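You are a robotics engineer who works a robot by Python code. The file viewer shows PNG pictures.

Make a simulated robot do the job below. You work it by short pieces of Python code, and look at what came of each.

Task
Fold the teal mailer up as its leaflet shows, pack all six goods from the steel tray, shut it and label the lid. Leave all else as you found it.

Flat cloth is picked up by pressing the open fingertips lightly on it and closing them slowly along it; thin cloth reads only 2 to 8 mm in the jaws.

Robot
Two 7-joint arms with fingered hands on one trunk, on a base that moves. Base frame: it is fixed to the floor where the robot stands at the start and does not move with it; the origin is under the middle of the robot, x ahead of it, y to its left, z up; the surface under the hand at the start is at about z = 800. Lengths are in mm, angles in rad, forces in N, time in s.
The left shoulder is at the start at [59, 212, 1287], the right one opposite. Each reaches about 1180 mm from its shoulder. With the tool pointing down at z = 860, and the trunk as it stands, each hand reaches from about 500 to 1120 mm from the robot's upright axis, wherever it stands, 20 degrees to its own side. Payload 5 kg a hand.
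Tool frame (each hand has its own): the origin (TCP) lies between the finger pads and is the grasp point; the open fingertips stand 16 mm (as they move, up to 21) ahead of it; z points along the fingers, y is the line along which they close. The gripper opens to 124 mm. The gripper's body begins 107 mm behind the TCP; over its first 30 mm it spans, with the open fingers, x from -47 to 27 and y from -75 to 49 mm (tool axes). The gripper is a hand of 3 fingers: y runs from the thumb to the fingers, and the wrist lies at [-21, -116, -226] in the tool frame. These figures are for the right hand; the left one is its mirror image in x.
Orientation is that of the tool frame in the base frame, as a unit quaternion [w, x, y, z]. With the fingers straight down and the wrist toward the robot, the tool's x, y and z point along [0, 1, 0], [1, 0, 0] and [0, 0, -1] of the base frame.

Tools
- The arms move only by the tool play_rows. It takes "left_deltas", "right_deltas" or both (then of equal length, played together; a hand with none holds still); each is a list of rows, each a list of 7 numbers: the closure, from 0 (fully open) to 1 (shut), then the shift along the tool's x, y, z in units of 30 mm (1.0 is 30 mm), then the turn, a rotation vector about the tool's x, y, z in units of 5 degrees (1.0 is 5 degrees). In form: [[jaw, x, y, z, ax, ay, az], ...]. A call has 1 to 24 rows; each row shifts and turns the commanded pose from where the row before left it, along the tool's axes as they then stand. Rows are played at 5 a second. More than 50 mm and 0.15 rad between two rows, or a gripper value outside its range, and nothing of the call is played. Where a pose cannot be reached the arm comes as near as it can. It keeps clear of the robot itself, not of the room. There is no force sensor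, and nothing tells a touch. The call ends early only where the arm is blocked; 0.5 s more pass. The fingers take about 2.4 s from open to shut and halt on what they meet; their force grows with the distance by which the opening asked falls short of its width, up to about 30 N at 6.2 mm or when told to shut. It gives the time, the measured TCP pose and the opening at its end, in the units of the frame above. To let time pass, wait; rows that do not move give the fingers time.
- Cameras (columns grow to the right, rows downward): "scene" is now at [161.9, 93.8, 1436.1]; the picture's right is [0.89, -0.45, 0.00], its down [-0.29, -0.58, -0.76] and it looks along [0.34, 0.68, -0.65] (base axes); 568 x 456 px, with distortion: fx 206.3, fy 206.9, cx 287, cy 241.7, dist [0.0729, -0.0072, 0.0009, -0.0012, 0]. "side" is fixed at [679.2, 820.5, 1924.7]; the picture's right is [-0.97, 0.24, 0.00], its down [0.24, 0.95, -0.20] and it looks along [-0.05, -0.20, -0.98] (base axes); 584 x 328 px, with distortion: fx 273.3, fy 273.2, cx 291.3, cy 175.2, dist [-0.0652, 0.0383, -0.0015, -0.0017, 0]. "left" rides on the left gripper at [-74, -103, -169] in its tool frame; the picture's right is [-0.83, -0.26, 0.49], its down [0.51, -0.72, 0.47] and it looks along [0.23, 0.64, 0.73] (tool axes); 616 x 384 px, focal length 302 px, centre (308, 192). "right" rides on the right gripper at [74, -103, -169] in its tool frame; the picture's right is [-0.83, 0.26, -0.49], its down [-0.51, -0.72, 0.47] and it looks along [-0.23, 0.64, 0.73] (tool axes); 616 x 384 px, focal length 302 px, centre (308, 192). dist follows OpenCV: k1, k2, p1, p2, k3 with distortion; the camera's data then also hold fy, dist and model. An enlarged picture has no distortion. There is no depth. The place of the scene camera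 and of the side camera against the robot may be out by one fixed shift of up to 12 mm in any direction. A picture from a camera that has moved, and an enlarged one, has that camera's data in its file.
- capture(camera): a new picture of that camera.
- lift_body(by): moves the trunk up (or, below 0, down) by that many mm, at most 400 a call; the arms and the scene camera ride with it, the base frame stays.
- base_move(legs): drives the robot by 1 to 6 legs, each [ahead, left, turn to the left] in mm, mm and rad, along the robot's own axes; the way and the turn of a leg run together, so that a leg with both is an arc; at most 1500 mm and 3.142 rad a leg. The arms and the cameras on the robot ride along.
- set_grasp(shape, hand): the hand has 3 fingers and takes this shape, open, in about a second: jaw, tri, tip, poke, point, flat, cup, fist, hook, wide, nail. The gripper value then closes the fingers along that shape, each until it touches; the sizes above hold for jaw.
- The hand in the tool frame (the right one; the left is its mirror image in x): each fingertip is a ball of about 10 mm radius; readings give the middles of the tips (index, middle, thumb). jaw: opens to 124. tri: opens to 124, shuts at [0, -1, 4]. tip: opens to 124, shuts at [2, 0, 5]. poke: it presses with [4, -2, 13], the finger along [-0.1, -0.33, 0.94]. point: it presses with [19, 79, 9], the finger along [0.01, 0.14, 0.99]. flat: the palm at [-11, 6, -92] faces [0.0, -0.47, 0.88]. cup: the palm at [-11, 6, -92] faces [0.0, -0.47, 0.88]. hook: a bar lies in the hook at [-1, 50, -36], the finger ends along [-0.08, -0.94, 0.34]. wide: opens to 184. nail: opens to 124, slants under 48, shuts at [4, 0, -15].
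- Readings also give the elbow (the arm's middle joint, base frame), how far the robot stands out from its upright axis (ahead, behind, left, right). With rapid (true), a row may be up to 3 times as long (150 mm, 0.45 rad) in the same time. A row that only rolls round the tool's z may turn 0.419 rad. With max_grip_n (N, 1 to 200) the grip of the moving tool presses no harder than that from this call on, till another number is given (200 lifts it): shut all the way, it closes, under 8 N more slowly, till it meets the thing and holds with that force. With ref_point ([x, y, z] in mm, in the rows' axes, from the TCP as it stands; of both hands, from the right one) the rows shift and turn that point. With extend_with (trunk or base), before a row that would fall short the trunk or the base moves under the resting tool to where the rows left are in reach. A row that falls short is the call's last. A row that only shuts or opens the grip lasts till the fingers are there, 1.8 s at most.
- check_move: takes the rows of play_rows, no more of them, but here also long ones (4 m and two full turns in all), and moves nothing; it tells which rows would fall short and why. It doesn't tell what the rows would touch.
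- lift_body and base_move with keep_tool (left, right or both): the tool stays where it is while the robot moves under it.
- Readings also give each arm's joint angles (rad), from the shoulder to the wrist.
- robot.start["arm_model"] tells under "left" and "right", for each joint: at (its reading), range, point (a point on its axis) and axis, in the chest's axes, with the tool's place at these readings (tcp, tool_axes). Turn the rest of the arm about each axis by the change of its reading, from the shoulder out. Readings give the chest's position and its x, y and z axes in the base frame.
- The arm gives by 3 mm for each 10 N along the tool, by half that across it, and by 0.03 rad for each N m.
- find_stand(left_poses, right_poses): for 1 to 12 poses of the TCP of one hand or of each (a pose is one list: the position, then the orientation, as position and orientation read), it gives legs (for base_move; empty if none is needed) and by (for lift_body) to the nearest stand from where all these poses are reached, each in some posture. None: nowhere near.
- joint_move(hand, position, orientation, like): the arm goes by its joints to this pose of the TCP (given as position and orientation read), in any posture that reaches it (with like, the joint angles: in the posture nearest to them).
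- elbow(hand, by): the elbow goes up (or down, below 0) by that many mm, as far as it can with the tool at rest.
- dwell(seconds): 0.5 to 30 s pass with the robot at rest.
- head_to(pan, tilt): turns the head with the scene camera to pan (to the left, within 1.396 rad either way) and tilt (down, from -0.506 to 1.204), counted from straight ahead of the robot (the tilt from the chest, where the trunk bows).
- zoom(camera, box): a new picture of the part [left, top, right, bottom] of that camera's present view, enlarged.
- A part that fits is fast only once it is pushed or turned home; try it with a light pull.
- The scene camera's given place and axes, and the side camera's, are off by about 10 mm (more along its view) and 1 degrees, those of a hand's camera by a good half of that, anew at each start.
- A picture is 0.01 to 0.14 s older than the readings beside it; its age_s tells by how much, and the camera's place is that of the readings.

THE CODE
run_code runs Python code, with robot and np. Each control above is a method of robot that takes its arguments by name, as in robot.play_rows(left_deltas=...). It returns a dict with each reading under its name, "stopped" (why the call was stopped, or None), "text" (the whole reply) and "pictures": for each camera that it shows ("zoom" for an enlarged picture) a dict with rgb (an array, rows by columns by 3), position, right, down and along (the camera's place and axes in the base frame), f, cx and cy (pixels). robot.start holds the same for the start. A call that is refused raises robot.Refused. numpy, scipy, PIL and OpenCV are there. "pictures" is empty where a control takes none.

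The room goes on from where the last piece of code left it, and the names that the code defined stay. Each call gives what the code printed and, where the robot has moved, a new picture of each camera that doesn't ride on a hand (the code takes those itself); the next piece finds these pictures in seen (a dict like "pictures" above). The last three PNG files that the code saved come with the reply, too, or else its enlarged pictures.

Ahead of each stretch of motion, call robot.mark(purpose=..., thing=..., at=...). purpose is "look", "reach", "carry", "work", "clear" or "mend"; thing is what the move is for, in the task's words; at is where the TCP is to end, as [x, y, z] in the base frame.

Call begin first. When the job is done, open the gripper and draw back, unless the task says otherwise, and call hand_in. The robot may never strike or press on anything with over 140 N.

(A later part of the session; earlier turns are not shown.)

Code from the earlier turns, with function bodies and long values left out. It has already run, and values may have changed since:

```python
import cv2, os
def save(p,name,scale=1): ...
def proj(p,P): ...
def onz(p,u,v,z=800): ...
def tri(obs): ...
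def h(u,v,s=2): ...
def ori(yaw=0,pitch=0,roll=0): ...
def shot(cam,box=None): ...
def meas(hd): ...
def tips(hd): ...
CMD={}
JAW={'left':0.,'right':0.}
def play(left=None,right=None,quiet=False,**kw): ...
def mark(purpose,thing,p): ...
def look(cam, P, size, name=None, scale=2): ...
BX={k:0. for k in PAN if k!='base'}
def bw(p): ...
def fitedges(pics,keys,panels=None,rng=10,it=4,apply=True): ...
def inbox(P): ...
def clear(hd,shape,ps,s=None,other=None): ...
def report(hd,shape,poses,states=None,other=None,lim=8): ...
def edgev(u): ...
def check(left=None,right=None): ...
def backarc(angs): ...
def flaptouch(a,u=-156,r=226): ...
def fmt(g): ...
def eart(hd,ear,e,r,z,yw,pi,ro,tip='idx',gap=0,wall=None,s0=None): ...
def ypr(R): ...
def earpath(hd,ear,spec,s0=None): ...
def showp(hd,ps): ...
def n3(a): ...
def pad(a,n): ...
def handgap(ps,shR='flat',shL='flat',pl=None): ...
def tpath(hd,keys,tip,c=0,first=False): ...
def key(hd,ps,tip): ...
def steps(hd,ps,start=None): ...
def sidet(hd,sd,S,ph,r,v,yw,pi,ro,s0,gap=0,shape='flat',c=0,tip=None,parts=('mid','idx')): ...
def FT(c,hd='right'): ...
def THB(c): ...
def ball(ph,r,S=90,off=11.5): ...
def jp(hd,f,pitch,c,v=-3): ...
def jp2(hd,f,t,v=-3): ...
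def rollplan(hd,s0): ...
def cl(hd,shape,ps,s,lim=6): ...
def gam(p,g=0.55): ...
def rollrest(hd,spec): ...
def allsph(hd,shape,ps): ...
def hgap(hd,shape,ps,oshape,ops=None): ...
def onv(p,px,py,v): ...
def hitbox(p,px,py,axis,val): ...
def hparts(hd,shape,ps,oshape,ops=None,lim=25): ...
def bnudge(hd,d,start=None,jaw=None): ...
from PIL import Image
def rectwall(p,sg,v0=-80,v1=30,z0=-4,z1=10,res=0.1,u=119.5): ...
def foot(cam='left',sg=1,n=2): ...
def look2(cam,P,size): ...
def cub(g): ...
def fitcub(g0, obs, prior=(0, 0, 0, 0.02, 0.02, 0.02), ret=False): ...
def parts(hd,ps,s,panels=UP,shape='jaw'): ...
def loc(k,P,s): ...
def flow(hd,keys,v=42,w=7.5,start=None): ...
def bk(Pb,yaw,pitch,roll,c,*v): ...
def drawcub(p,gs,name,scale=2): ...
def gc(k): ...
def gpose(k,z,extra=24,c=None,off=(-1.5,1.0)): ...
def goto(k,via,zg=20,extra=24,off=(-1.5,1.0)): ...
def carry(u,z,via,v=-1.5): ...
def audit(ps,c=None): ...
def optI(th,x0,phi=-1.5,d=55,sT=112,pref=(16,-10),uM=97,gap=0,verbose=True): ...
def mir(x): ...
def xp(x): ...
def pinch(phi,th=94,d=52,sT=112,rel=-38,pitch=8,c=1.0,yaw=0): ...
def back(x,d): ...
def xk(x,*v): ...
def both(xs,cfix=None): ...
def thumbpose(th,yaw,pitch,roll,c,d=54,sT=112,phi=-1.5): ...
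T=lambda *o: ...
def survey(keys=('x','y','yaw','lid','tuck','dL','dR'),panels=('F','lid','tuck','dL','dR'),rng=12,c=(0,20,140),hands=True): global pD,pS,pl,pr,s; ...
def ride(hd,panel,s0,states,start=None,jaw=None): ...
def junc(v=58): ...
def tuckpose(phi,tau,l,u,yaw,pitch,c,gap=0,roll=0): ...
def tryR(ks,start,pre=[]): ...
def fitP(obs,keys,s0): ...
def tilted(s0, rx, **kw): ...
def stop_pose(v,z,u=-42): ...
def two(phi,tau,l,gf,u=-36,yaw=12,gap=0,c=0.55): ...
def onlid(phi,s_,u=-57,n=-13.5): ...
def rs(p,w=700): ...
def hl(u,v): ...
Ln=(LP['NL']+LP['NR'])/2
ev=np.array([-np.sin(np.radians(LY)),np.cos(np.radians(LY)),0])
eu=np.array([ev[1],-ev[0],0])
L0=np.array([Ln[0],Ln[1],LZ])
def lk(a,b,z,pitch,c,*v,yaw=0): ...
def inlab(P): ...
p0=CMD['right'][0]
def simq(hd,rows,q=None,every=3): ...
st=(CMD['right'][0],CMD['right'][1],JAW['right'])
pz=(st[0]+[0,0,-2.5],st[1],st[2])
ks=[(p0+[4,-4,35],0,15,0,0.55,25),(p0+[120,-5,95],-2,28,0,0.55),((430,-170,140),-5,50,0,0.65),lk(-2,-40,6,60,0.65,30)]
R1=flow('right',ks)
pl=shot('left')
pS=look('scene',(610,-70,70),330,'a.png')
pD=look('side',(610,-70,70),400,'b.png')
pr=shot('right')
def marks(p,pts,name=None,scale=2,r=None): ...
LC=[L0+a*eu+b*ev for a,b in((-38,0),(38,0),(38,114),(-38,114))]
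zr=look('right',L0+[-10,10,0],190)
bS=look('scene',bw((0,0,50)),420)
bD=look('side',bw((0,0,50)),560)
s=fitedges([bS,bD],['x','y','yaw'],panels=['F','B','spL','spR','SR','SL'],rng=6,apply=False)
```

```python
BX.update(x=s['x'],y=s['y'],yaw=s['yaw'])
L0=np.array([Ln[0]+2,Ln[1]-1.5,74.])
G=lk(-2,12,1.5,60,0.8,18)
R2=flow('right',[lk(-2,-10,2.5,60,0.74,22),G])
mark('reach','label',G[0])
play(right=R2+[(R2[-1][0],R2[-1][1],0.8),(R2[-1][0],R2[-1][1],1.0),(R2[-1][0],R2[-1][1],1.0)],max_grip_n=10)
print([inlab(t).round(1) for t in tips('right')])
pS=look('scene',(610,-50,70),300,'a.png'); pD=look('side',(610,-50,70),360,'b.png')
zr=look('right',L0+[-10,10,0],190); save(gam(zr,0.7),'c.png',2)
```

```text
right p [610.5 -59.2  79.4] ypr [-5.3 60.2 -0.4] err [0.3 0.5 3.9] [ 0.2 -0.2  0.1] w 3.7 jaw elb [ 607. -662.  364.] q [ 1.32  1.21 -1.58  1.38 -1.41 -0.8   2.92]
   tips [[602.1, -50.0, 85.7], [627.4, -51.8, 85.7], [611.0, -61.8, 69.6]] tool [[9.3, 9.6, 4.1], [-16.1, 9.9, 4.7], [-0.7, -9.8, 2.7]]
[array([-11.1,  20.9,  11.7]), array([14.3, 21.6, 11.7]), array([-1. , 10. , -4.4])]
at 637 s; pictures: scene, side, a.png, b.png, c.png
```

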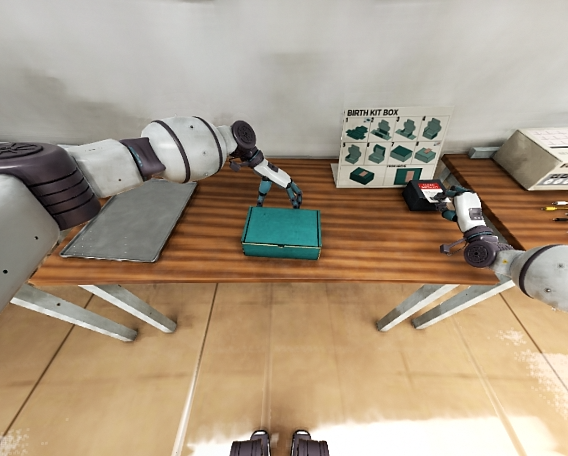

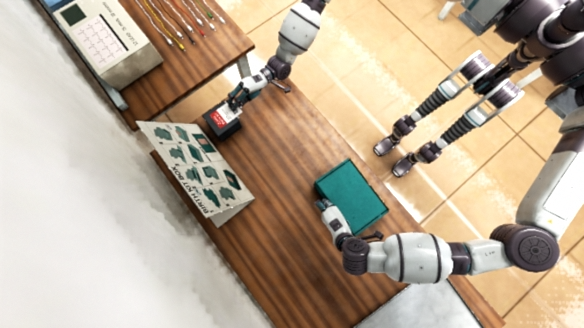

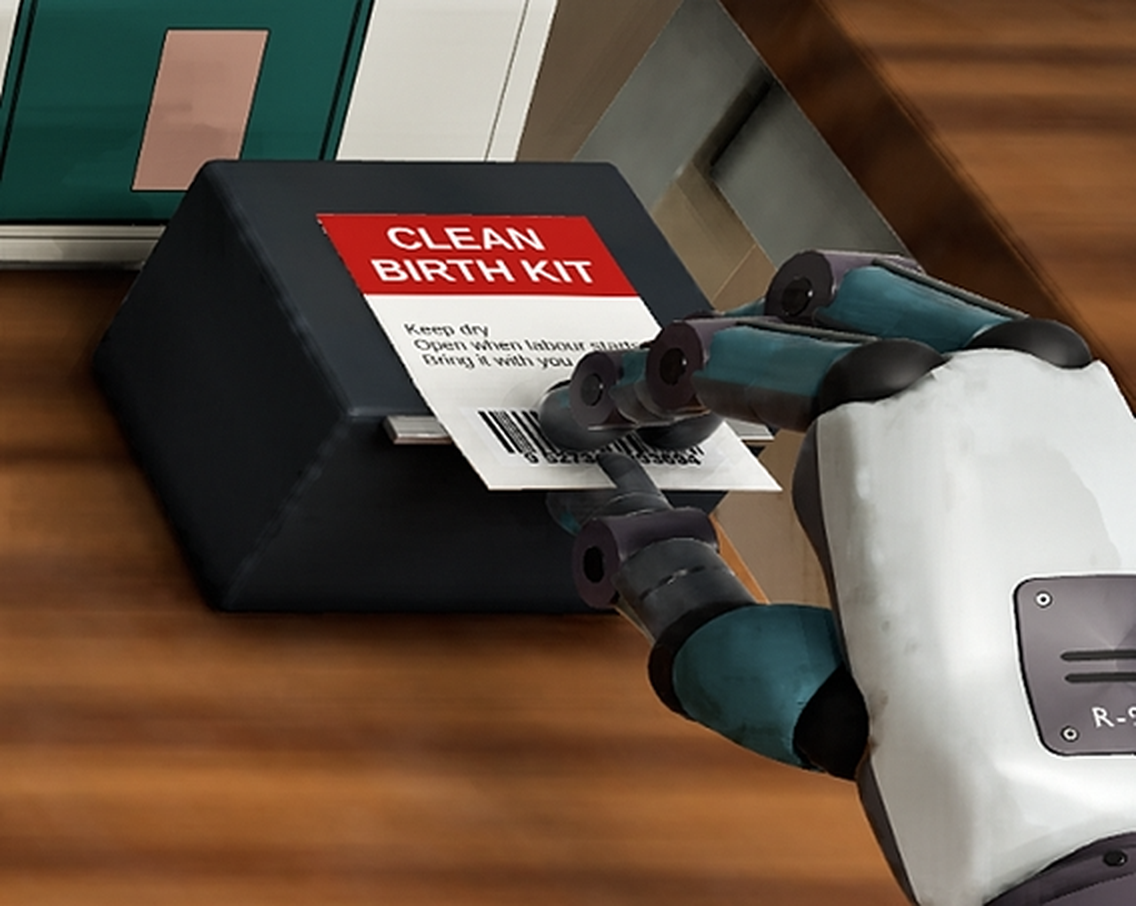

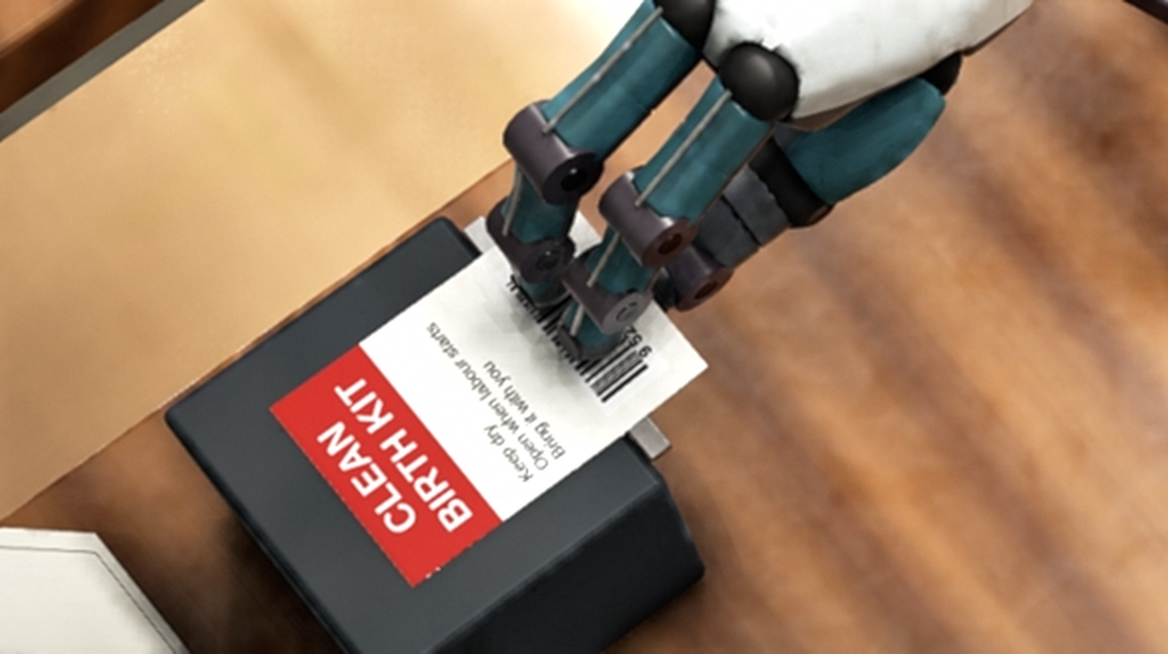

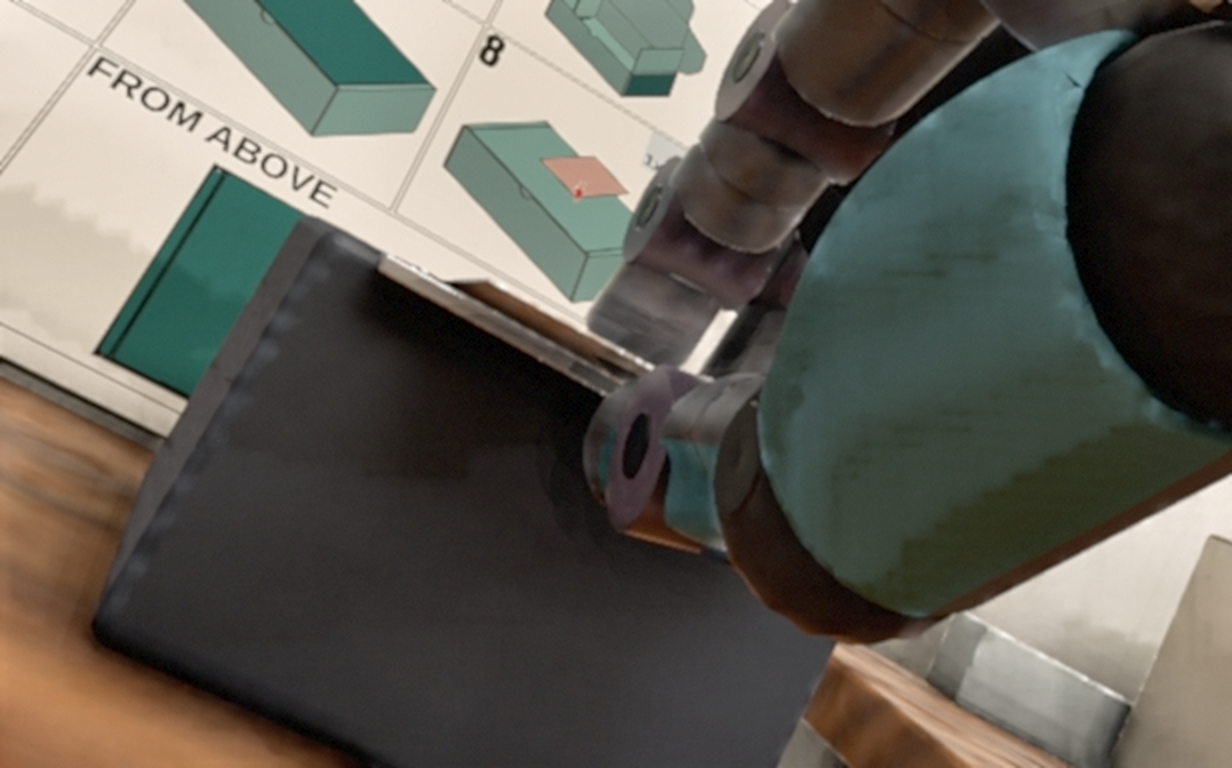

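```python
ks=[lk(-2,0,8,61,1,8),lk(-2,-25,35,64,1,14)]
R3=flow('right',ks); print(steps('right',R3))
mark('work','label',ks[-1][0])
play(right=R3)
print([inlab(t).round(1) for t in tips('right')])
pS=look('scene',(610,-50,80),300,'a.png'); pD=look('side',(610,-50,80),360,'b.png')
zr=look('right',L0+[-10,-10,20],220); save(gam(zr,0.7),'c.png',2)
```

```text
[(6, 0.4), (8, 0.6), (10, 0.8), (12, 1.0), (15, 1.2)]
right p [607.  -97.  109.3] ypr [-5.3 63.9 -0.5] err [ 0.5 -0.5  0.3] [-0.1 -0.2  0.1] w 2.1 jaw elb [ 622. -697.  378.] q [ 1.29  1.3  -1.56  1.5  -1.4  -0.88  2.87]
   tips [[598.9, -90.6, 113.4], [622.1, -91.7, 113.2], [606.5, -99.0, 98.9]] tool [[8.7, 6.2, 3.2], [-14.5, 6.4, 4.4], [0.3, -10.2, 2.8]]
[array([-10.2, -19.8,  39.4]), array([ 13. , -18.6,  39.2]), array([ -1.7, -27.4,  24.9])]
at 645 s; pictures: scene, side, a.png, b.png, c.png
```

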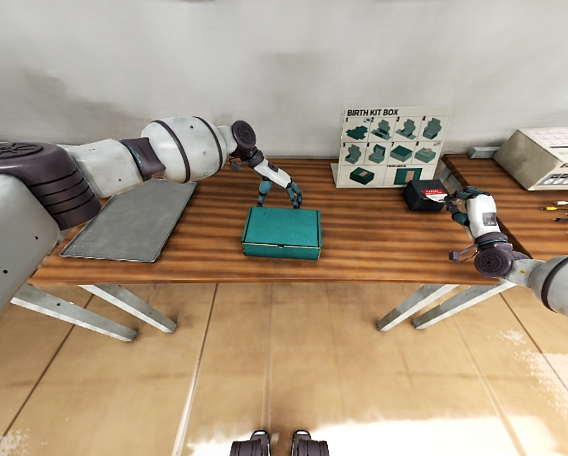

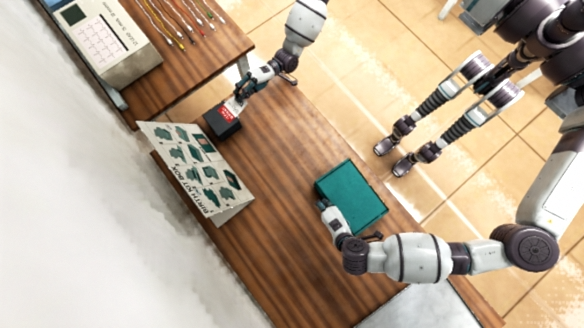

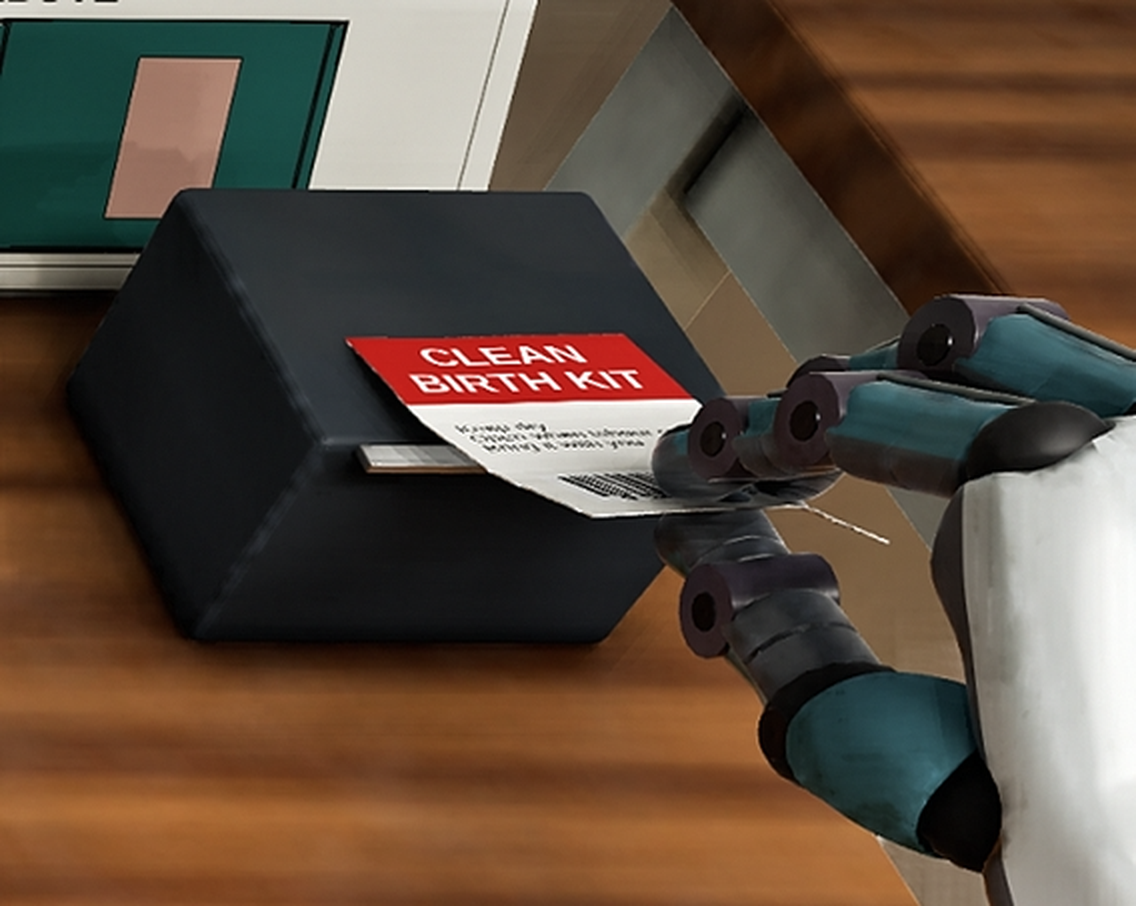

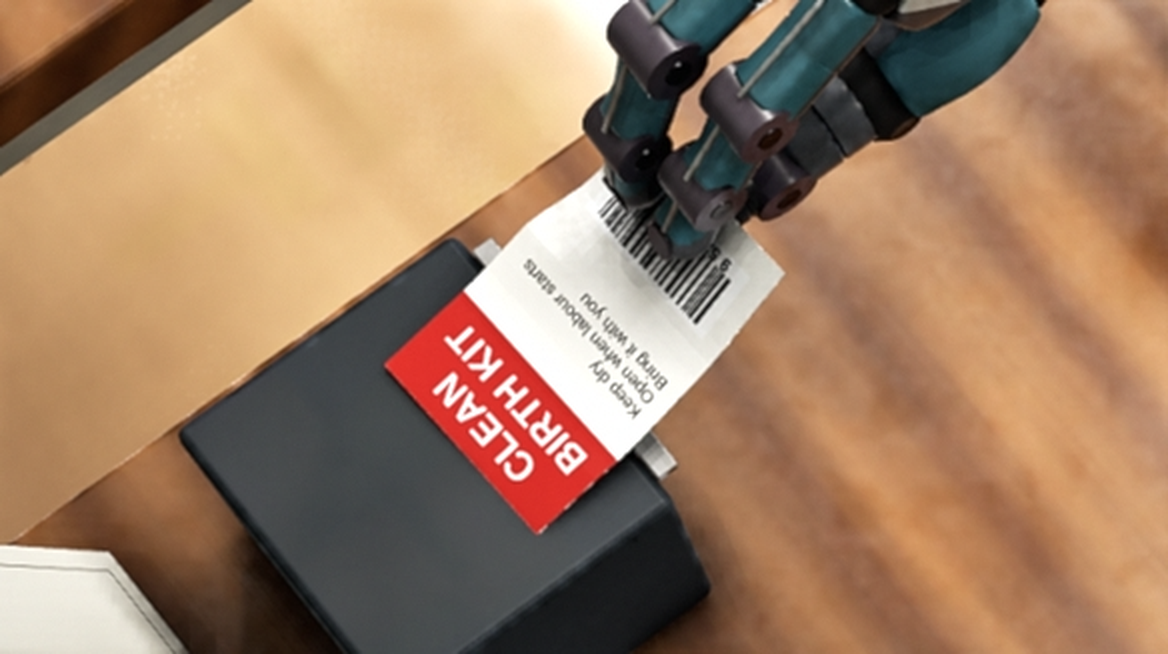

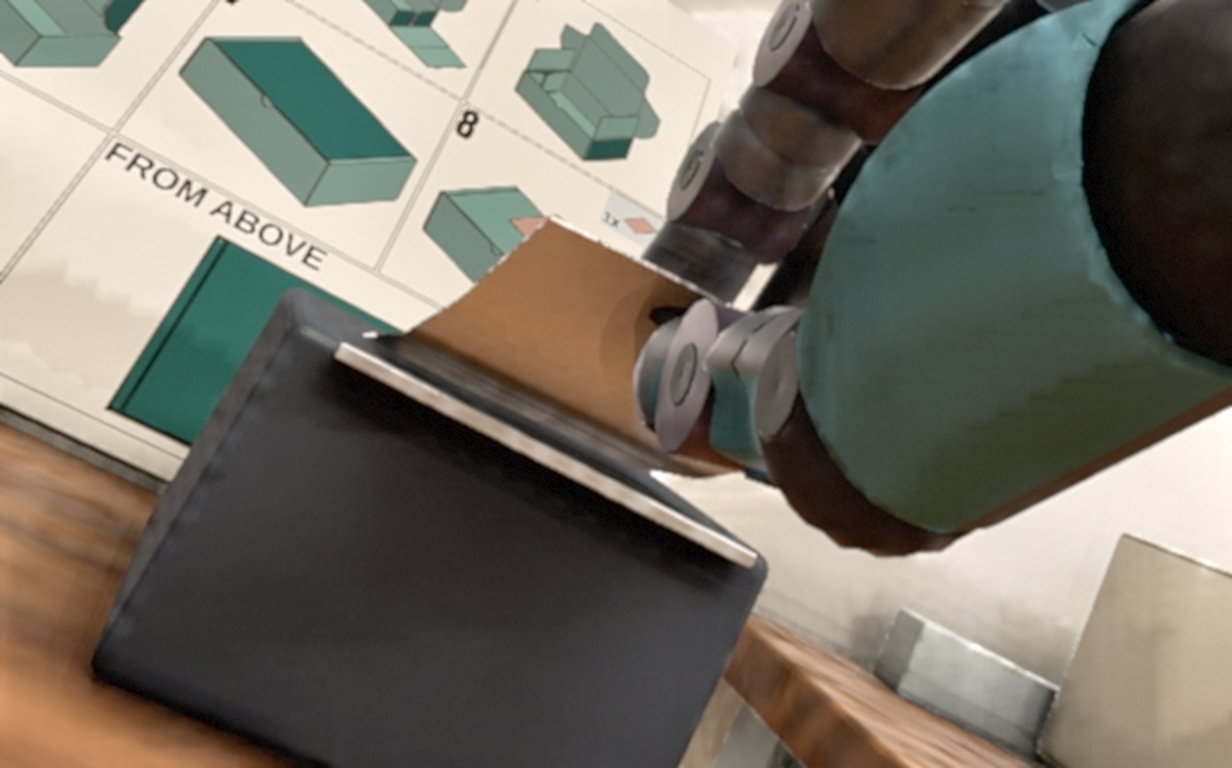

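```python
ks=[lk(-12,-50,85,67,1,22),((480,-150,190),-7,70,0,1,32),((250,-165,195),-9,70,0,1,32)]
R4=flow('right',ks); print(steps('right',R4))
mark('carry','label',bw((19.5,-45,115)))
play(right=R4)
P_=CMD['right'][0]
pS=look('scene',P_+[0,30,-20],300,'a.png'); pD=look('side',P_+[0,30,-20],360,'b.png')
zr=look('right',P_+[0,30,-20],260); zl=look('left',P_+[0,30,-20],260)
Image.fromarray(np.vstack([gam(zr,0.7)['rgb'],np.array(Image.fromarray(zl['rgb']).resize((zr['rgb'].shape[1],zr['rgb'].shape[0])))])).resize((1232,1536),Image.LANCZOS).save('c.png')
```

```text
[(24, 1.2), (21, 1.1), (18, 1.0), (26, 1.0), (35, 1.0), (37, 0.7), (32, 0.3), (30, 0.3), (31, 0.3), (31, 0.3), (31, 0.3), (31, 0.3), (32, 0.3), (32, 0.2)]
right p [ 251.6 -165.4  194.6] ypr [-8.1 70.2 -1.1] err [ 1.6 -0.4 -0.4] [ 0.1 -0.4 -0.1] w 0.4 jaw elb [ 587. -633.  322.] q [ 1.24  1.1  -1.57  2.18 -1.05 -1.37  1.97]
   tips [[243.8, -159.0, 199.3], [266.9, -161.5, 199.2], [251.3, -166.2, 184.1]] tool [[8.7, 6.2, 3.2], [-14.5, 6.4, 4.4], [0.3, -10.2, 2.8]]
at 656 s; pictures: scene, side, a.png, b.png, c.png
```

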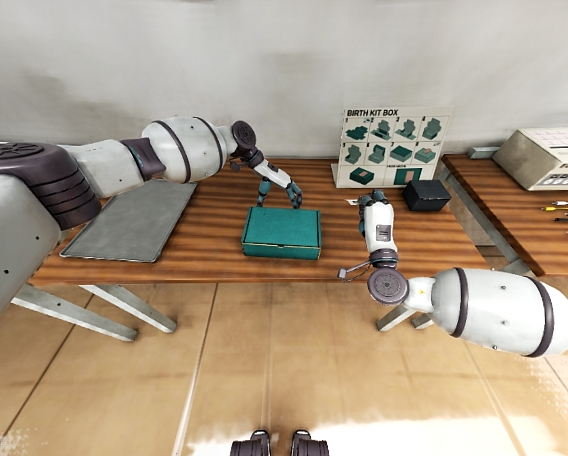

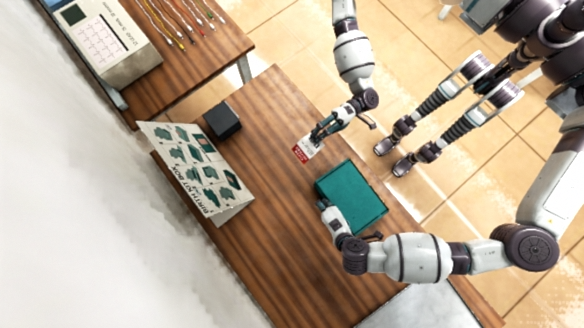

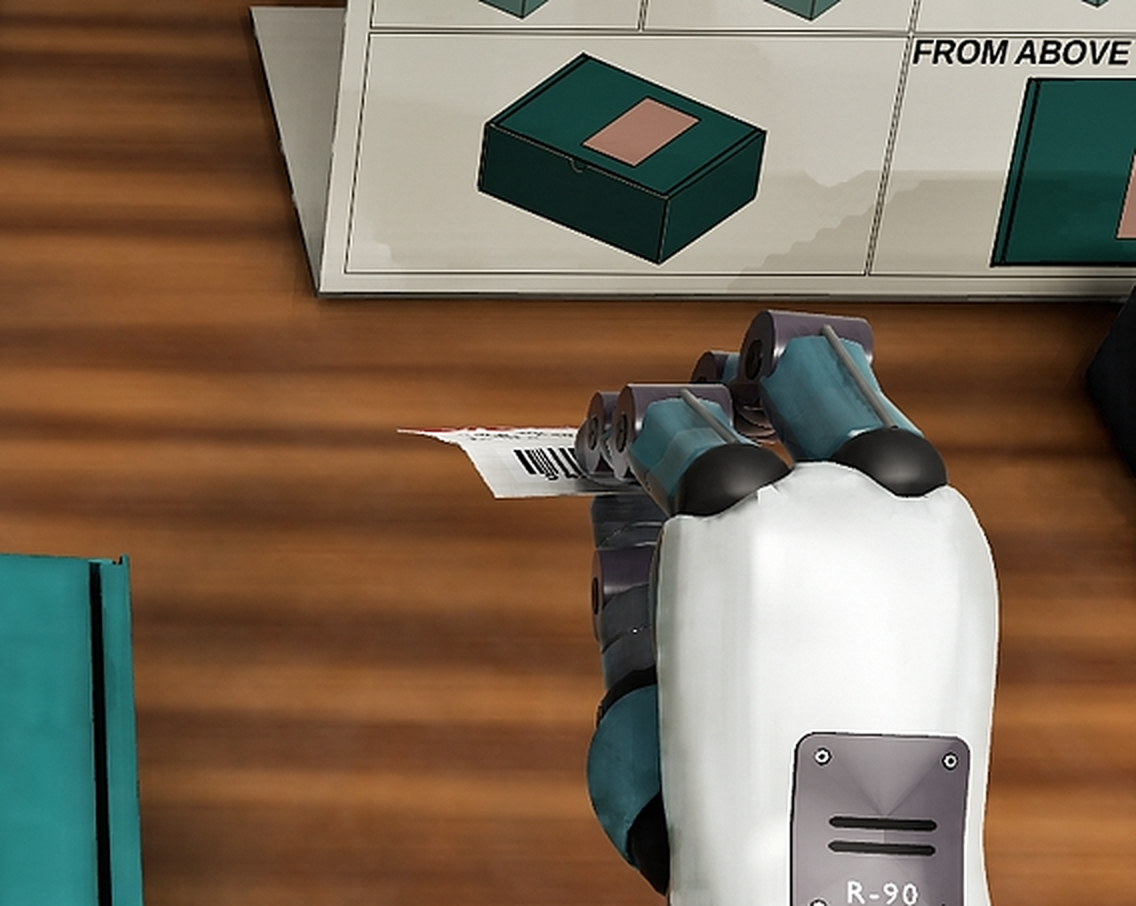

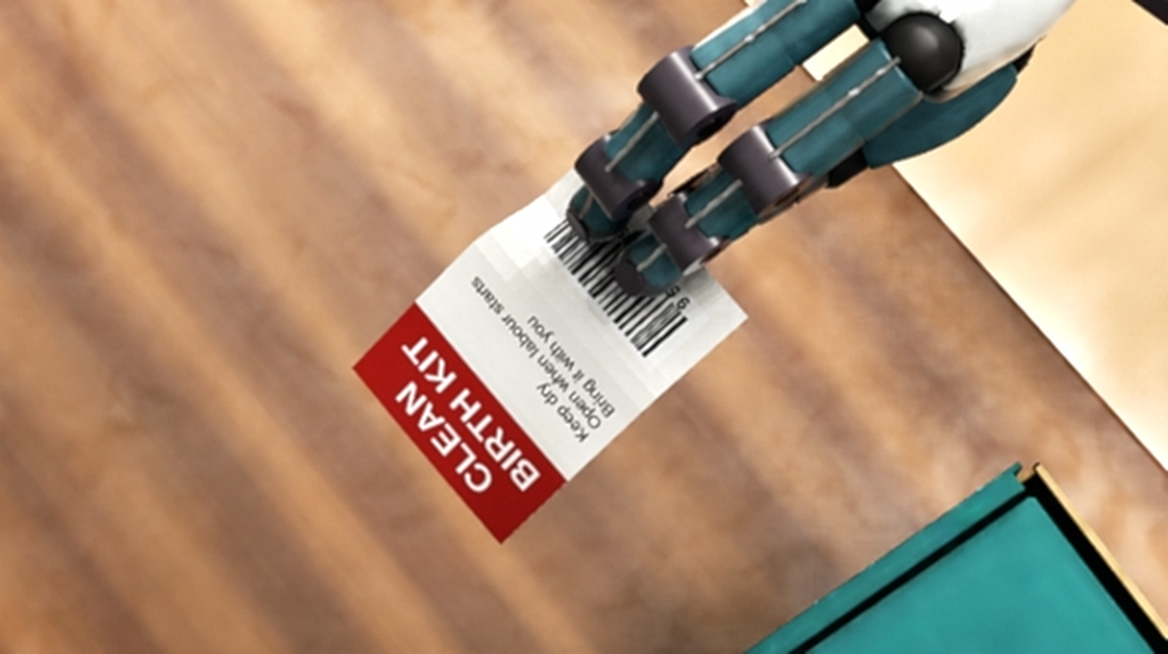

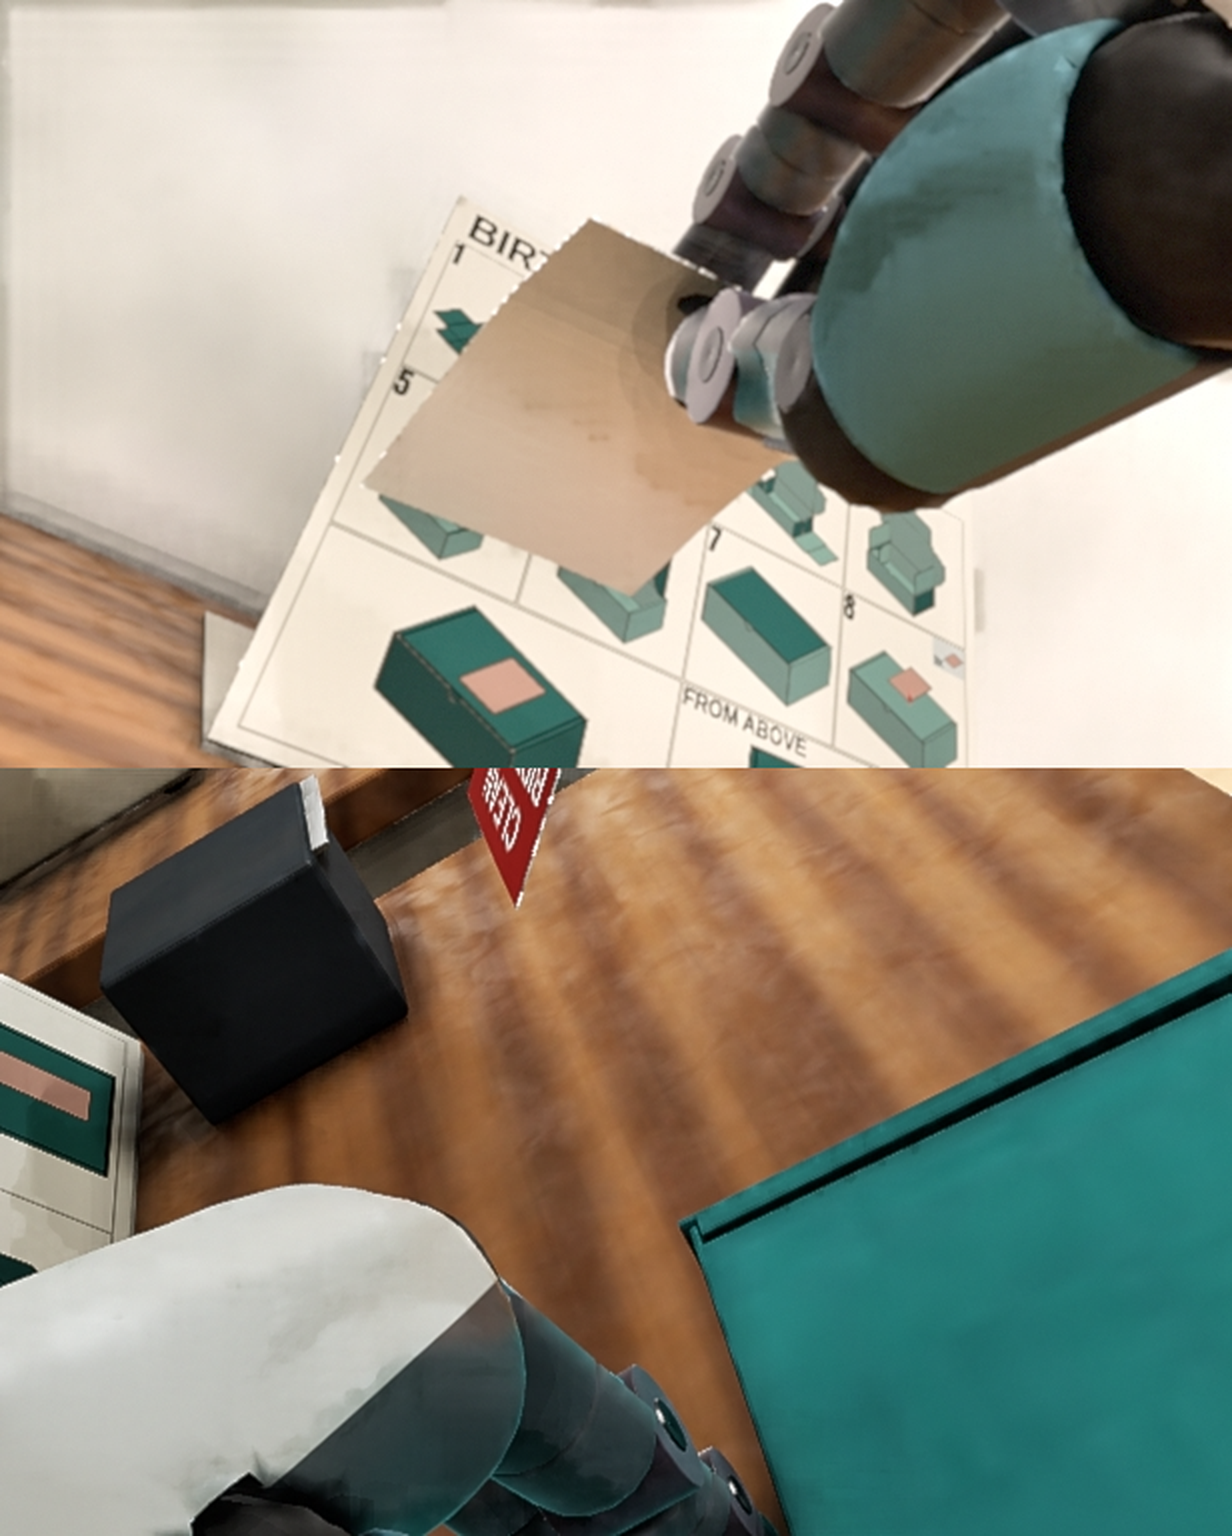

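```python
print(zr['rgb'].shape,zl['rgb'].shape)
sy=zl['rgb'].shape[0]/384; sx=zl['rgb'].shape[1]/616
def hz(u,v): a,b=h(u,v-768); return ((a+.5)*sx-.5,(b+.5)*sy-.5)
syr=zr['rgb'].shape[0]/384
def hr(u,v): a,b=h(u,v); return (a,(b+.5)*syr-.5)
o={'FL':[(pS,*h(397,430)),(pD,*h(501,544)),(zr,*hr(363,484)),(zl,*hz(516,908))],
   'FR':[(pD,*h(353,368)),(zr,*hr(634,598)),(zl,*hz(468,797))],
   'NL':[(pS,*h(495,498)),(pD,*h(748,317)),(zr,*hr(589,219))]}
pm,Rm=meas('right'); LT={}
for k,v in o.items():
    X,e=tri(v); LT[k]=Rm.T@(X-pm); print(k,X.round(1),np.round(e,1),'rel',(X-pm).round(1),'tool',LT[k].round(1))
d=Rm@(LT['FR']-LT['FL']); print('far edge',np.linalg.norm(d),np.degrees(np.arctan2(d[1],d[0])),d[2])
d=Rm@(LT['FL']-LT['NL']); print('left edge',np.linalg.norm(d),np.degrees(np.arctan2(-d[0],d[1])),d[2])
```

```text
(384, 616, 3) (384, 616, 3)
FL [227.1 -75.7 130.4] [1.6 2.4 3.  3.2] rel [-24.5  89.7 -64.2] tool [ 38.9 -31.5 101.3]
FR [302.2 -84.1 132.4] [1.9 3.8 2.7] rel [ 50.5  81.3 -62.2] tool [-36.6 -28.9 104.2]
NL [ 213.5 -168.6  194. ] [0.7 1.1 1.7] rel [-38.2  -3.2  -0.6] tool [37.2 -3.5 -8.5]
far edge 75.51445645097661 -6.353756349459177 1.9516129790853496
left edge 113.34401194073715 -8.360761973837395 -63.545642367184044
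at 656 s; pictures: none, as the robot has not moved
```

```python
for p_ in (58,62,66,70,74):
    o=[]
    for z in (106,110,114,118):
        k=bk((17,-44.5,z),0,p_,0,1); o.append(round(min(v for kk,v in clear('right','jaw',(k[0],ori(*k[1:4]),1.0)).items() if kk[1] in('lid','F','tuck')),1))
    k=bk((17,-44.5,112),0,p_,0,1)
    print(p_,o,'open .85',round(min(v for kk,v in clear('right','jaw',(k[0],ori(*k[1:4]),0.85)).items() if kk[1] in('lid','F','tuck')),1),'table',round(min(v for kk,v in clear('right','jaw',(k[0],ori(*k[1:4]),1.0)).items() if kk[1]=='table'),1))
print(inbox(CMD['left'][0]).round(1),ypr(CMD['left'][1]).round(1),ypr(CMD['right'][1]).round(1))
```

```text
58 [np.float64(-0.7), np.float64(3.3), np.float64(7.3), np.float64(11.3)] open .85 -2.5 table 89.3
62 [np.float64(-0.6), np.float64(3.4), np.float64(7.4), np.float64(11.4)] open .85 -2.9 table 86.2
66 [np.float64(-0.9), np.float64(3.1), np.float64(7.1), np.float64(11.1)] open .85 -3.1 table 81.1
70 [np.float64(-3.1), np.float64(0.9), np.float64(4.8), np.float64(8.7)] open .85 -4.1 table 76.1
74 [np.float64(-5.5), np.float64(-1.8), np.float64(2.0), np.float64(5.9)] open .85 -6.4 table 71.1
[-27.1 104.3  68.2] [-97.8   1.   -9. ] [-9. 70. -0.]
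at 656 s; pictures: none, as the robot has not moved
```

```python
YR=-2.0   # hand yaw against the box
ksR=[bk((110,-25,180),YR+0.8,70,0,1,28),bk((17,-29,155),YR,70,0,1,20)]
R5=flow('right',ksR)
ksL=[bk((-25,109,110),-88,1,-7,0.15,20),bk((5,85,150),-89,0,-2,0.5,20),bk((19.5,50,145),-90,0,0,0.72,16)]
L5=flow('left',ksL)
print(len(R5),len(L5)); print([round(r[2],2) for r in L5])
report('left','jaw',L5,other=('right','jaw',R5),lim=30); print(check(left=L5,right=R5))
```

```text
10 10
[0.06, 0.13, 0.2, 0.27, 0.35, 0.42, 0.5, 0.57, 0.65, 0.72]
left 10 rows: idx-B 8@0, idx-lid 8@0, th-B 11@0, th-lid 11@0, th-dL 22@0, th-spL 25@0, th-IL 25@0, th-eBL 26@0, th-SL 28@0
True
at 659 s; pictures: scene, side
```

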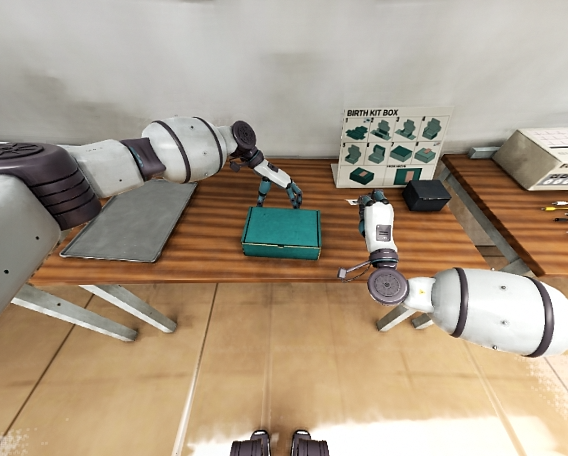

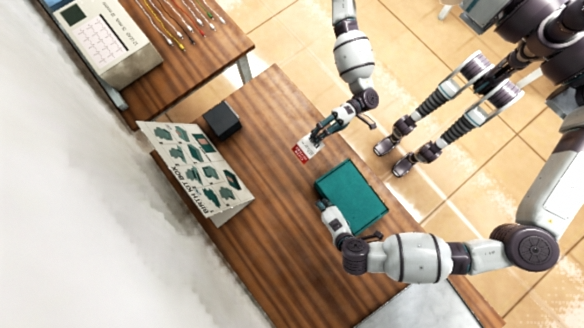

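```python
ksL=[bk((-25,109,110),-88,1,-7,0.2,18),bk((5,95,142),-89,0,-2,0.72,14)]
L5=flow('left',ksL); print(len(L5))
mark('carry','label',bw((17,-44.5,113)))
play(left=L5,right=R5)
P_=bw((19.5,10,100))
pS=look('scene',P_,330,'a.png'); pD=look('side',P_,420,'b.png')
zr=look('right',P_,260); zl=look('left',P_,300)
TG=[bw((19.5+a,b,84.5)) for a,b in((-38,-57),(38,-57),(38,57),(-38,57))]
marks(pS,TG,'a.png'); marks(pD,TG,'b.png')
Image.fromarray(np.vstack([marks(gam(zr,0.7),TG),marks(zl,TG)])).save('c.png'); print(zr['rgb'].shape,zl['rgb'].shape)
```

```text
9
left p [ 35.6 -40.2 142.6] ypr [-98.8   0.2  -1.9] err [-0.4 -2.4  0.6] [ 0.1 -0.2 -0.2] w 33.9 jaw elb [-409. -279.  424.] q [ 1.83  0.48 -1.6   1.31  2.02 -1.04 -0.95]
   tips [[61.2, -51.9, 138.3], [65.7, -30.2, 137.2], [8.8, -35.7, 138.4]] tool [[-7.6, 27.1, 4.7], [14.6, 28.2, 5.0], [0.5, -27.2, 4.1]]
right p [  25.5 -161.4  155.5] ypr [-10.6  69.9  -0.7] err [-1.7  0.6  0.5] [-0.1 -0.2  0.3] w 0.0 jaw elb [ 425. -511.  190.] q [ 1.18  0.59 -1.6   2.05 -1.09 -1.63  1.64]
   tips [[17.9, -154.7, 160.2], [42.6, -157.3, 161.1], [25.4, -161.6, 145.4]] tool [[8.7, 6.2, 3.2], [-16.0, 7.7, 5.0], [0.1, -9.6, 3.3]]
(384, 616, 3) (384, 616, 3)
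at 662 s; pictures: scene, side, a.png, b.png, c.png
```

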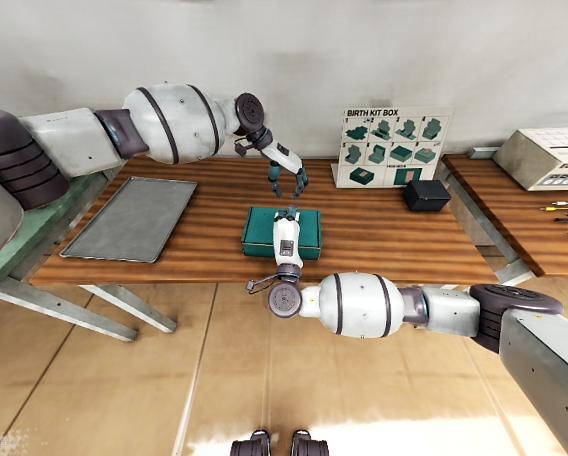

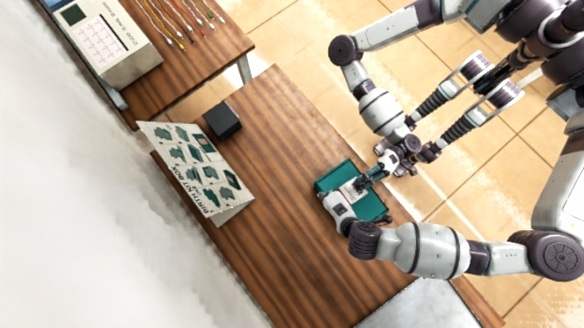

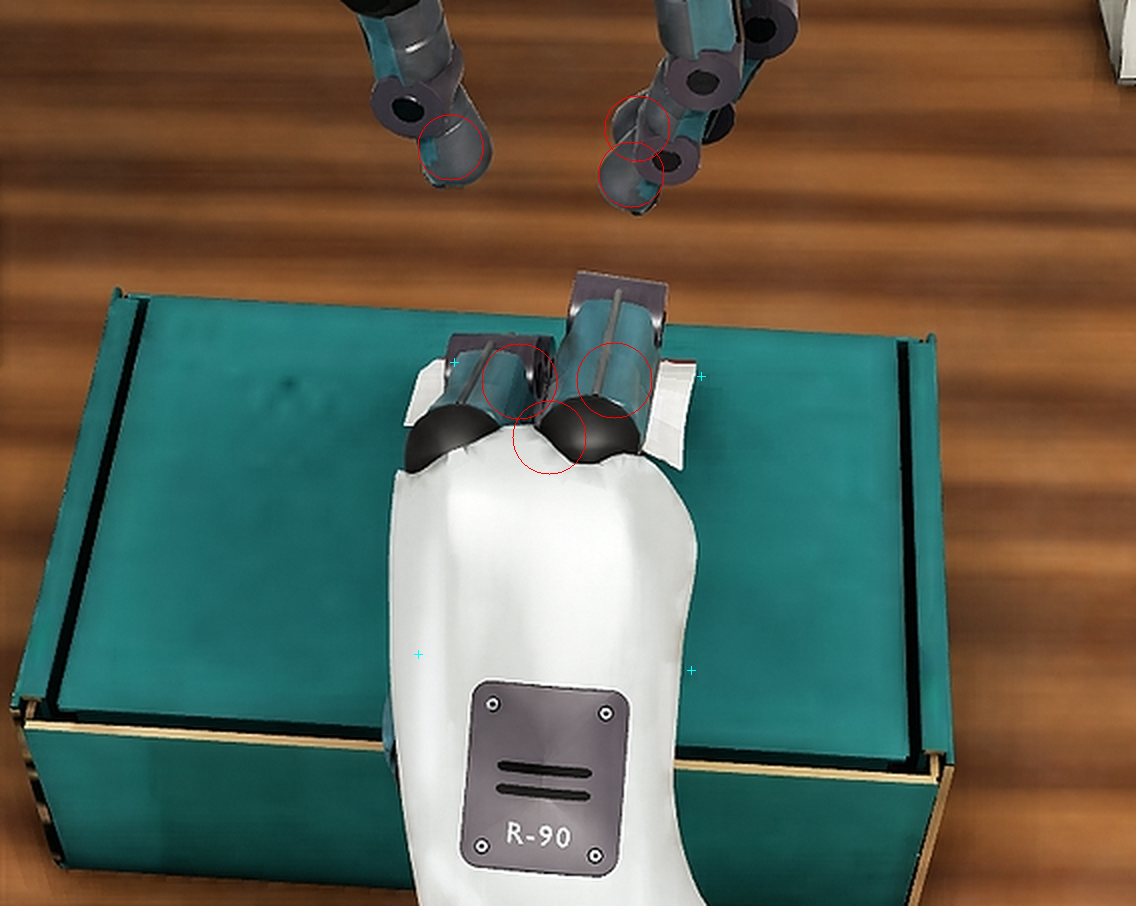

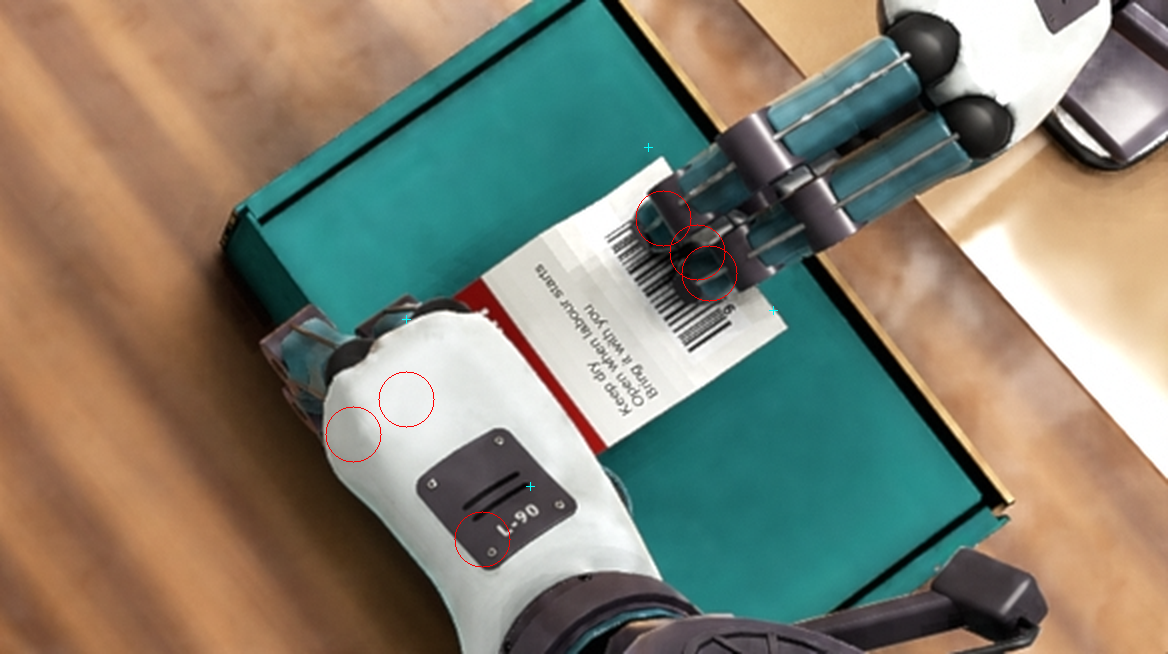

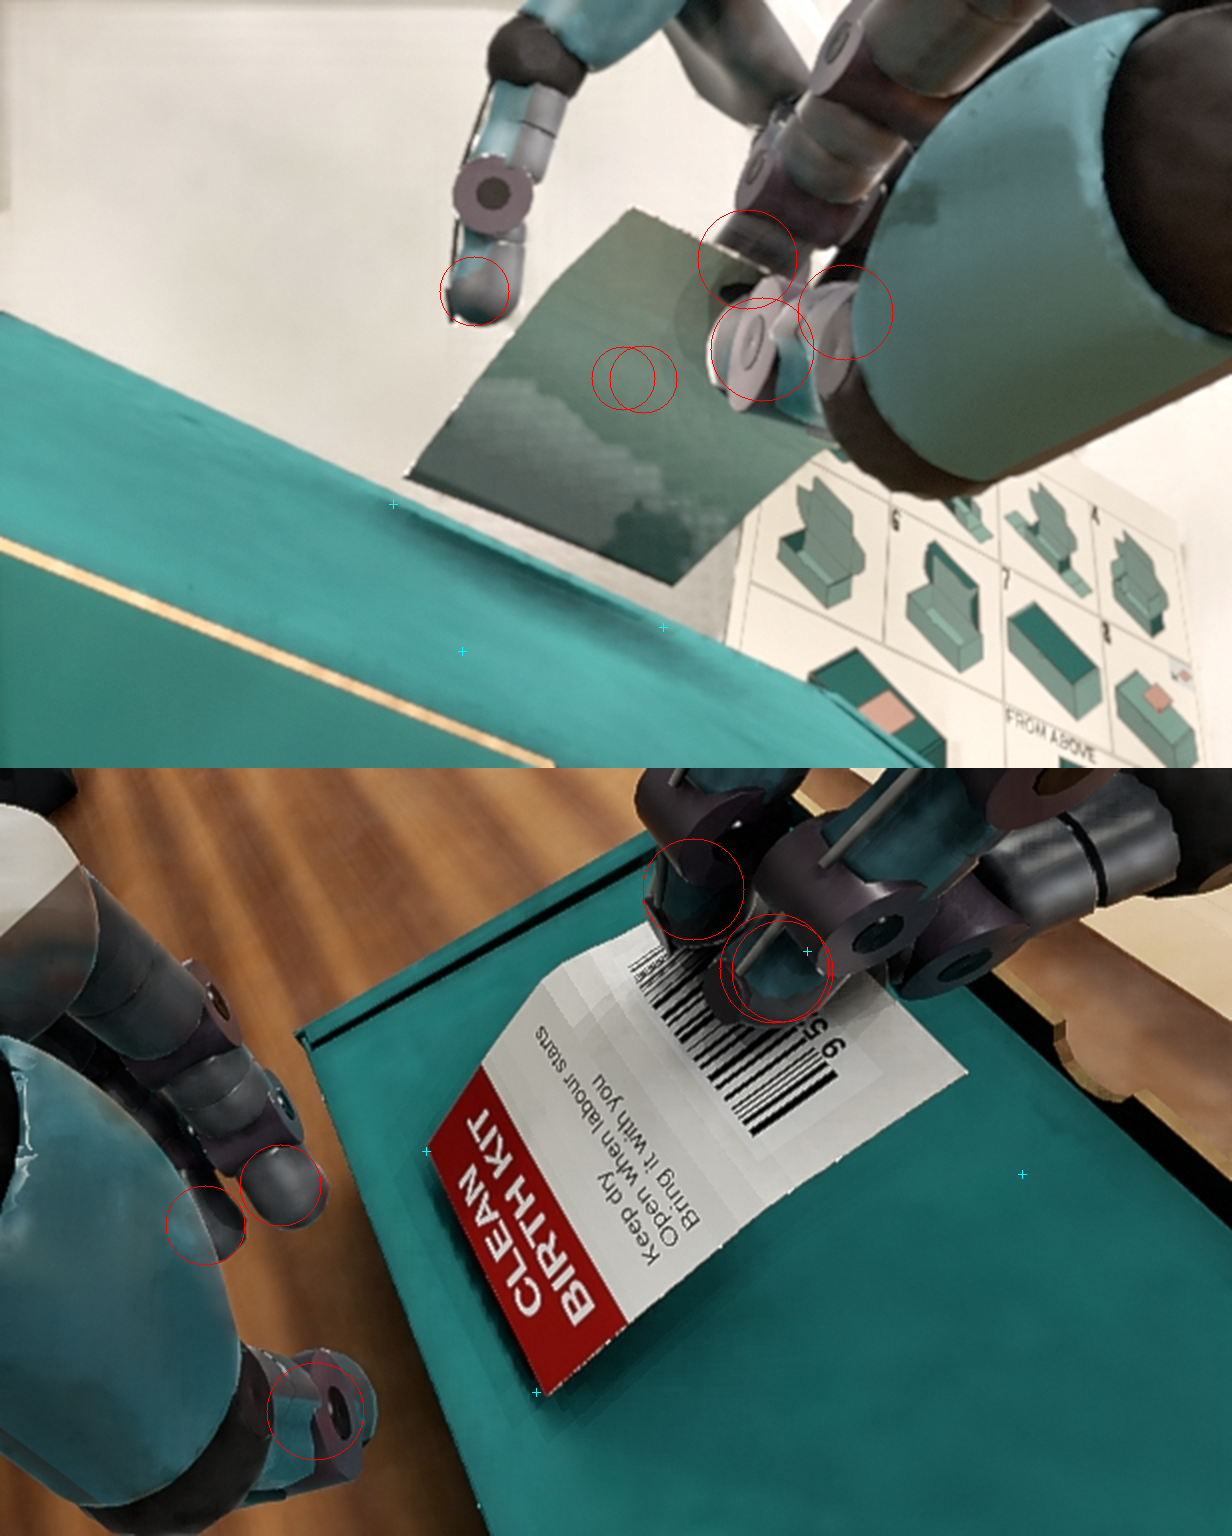

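```python
o={'FL':[(zr,*h(405,477)),(zl,*h(548,1395-768))],'FR':[(zr,*h(674,587)),(zl,*h(429,1153-768))],
   'NL':[(zr,*h(633,207)),(zl,*h(968,1072-768)),(pD,*h(788,326)),(pS,*h(404,426))],'NR':[(pS,*h(682,470)),(pD,*h(664,156))]}
for k,v in o.items():
    X,e=tri(v); print(k,inbox(X).round(1),np.round(e,1))
print('lid BR corner by left cam',inbox(onz(zl,*h(314,1052-768),z=84.5)).round(1),' scene BR',inbox(onz(pS,*h(897,341),z=84.5)).round(1),'BL',inbox(onz(pS,*h(152,297),z=84.5)).round(1),'FL',inbox(onz(pS,*h(59,708),z=84.5)).round(1),'FR',inbox(onz(pS,*h(907,757),z=84.5)).round(1))
print(inbox(meas('right')[0]).round(1))
```

```text
FL [-21.   53.8  90.7] [1.2 1.2]
FR [52.8 54.9 93.4] [1.9 1.9]
NL [-23.  -36.3 154.5] [1.2 1.  0.7 0.5]
NR [ 49.9 -39.9 147.7] [0.7 0.7]
lid BR corner by left cam [113.7  77.6  84.5]  scene BR [117.7  77.3  84.5] BL [-115.5   77.8   84.5] FL [-114.8  -83.2   84.5] FR [116.9 -82.1  84.5]
[ 15.2 -28.7 155.5]
at 662 s; pictures: none, as the robot has not moved
```

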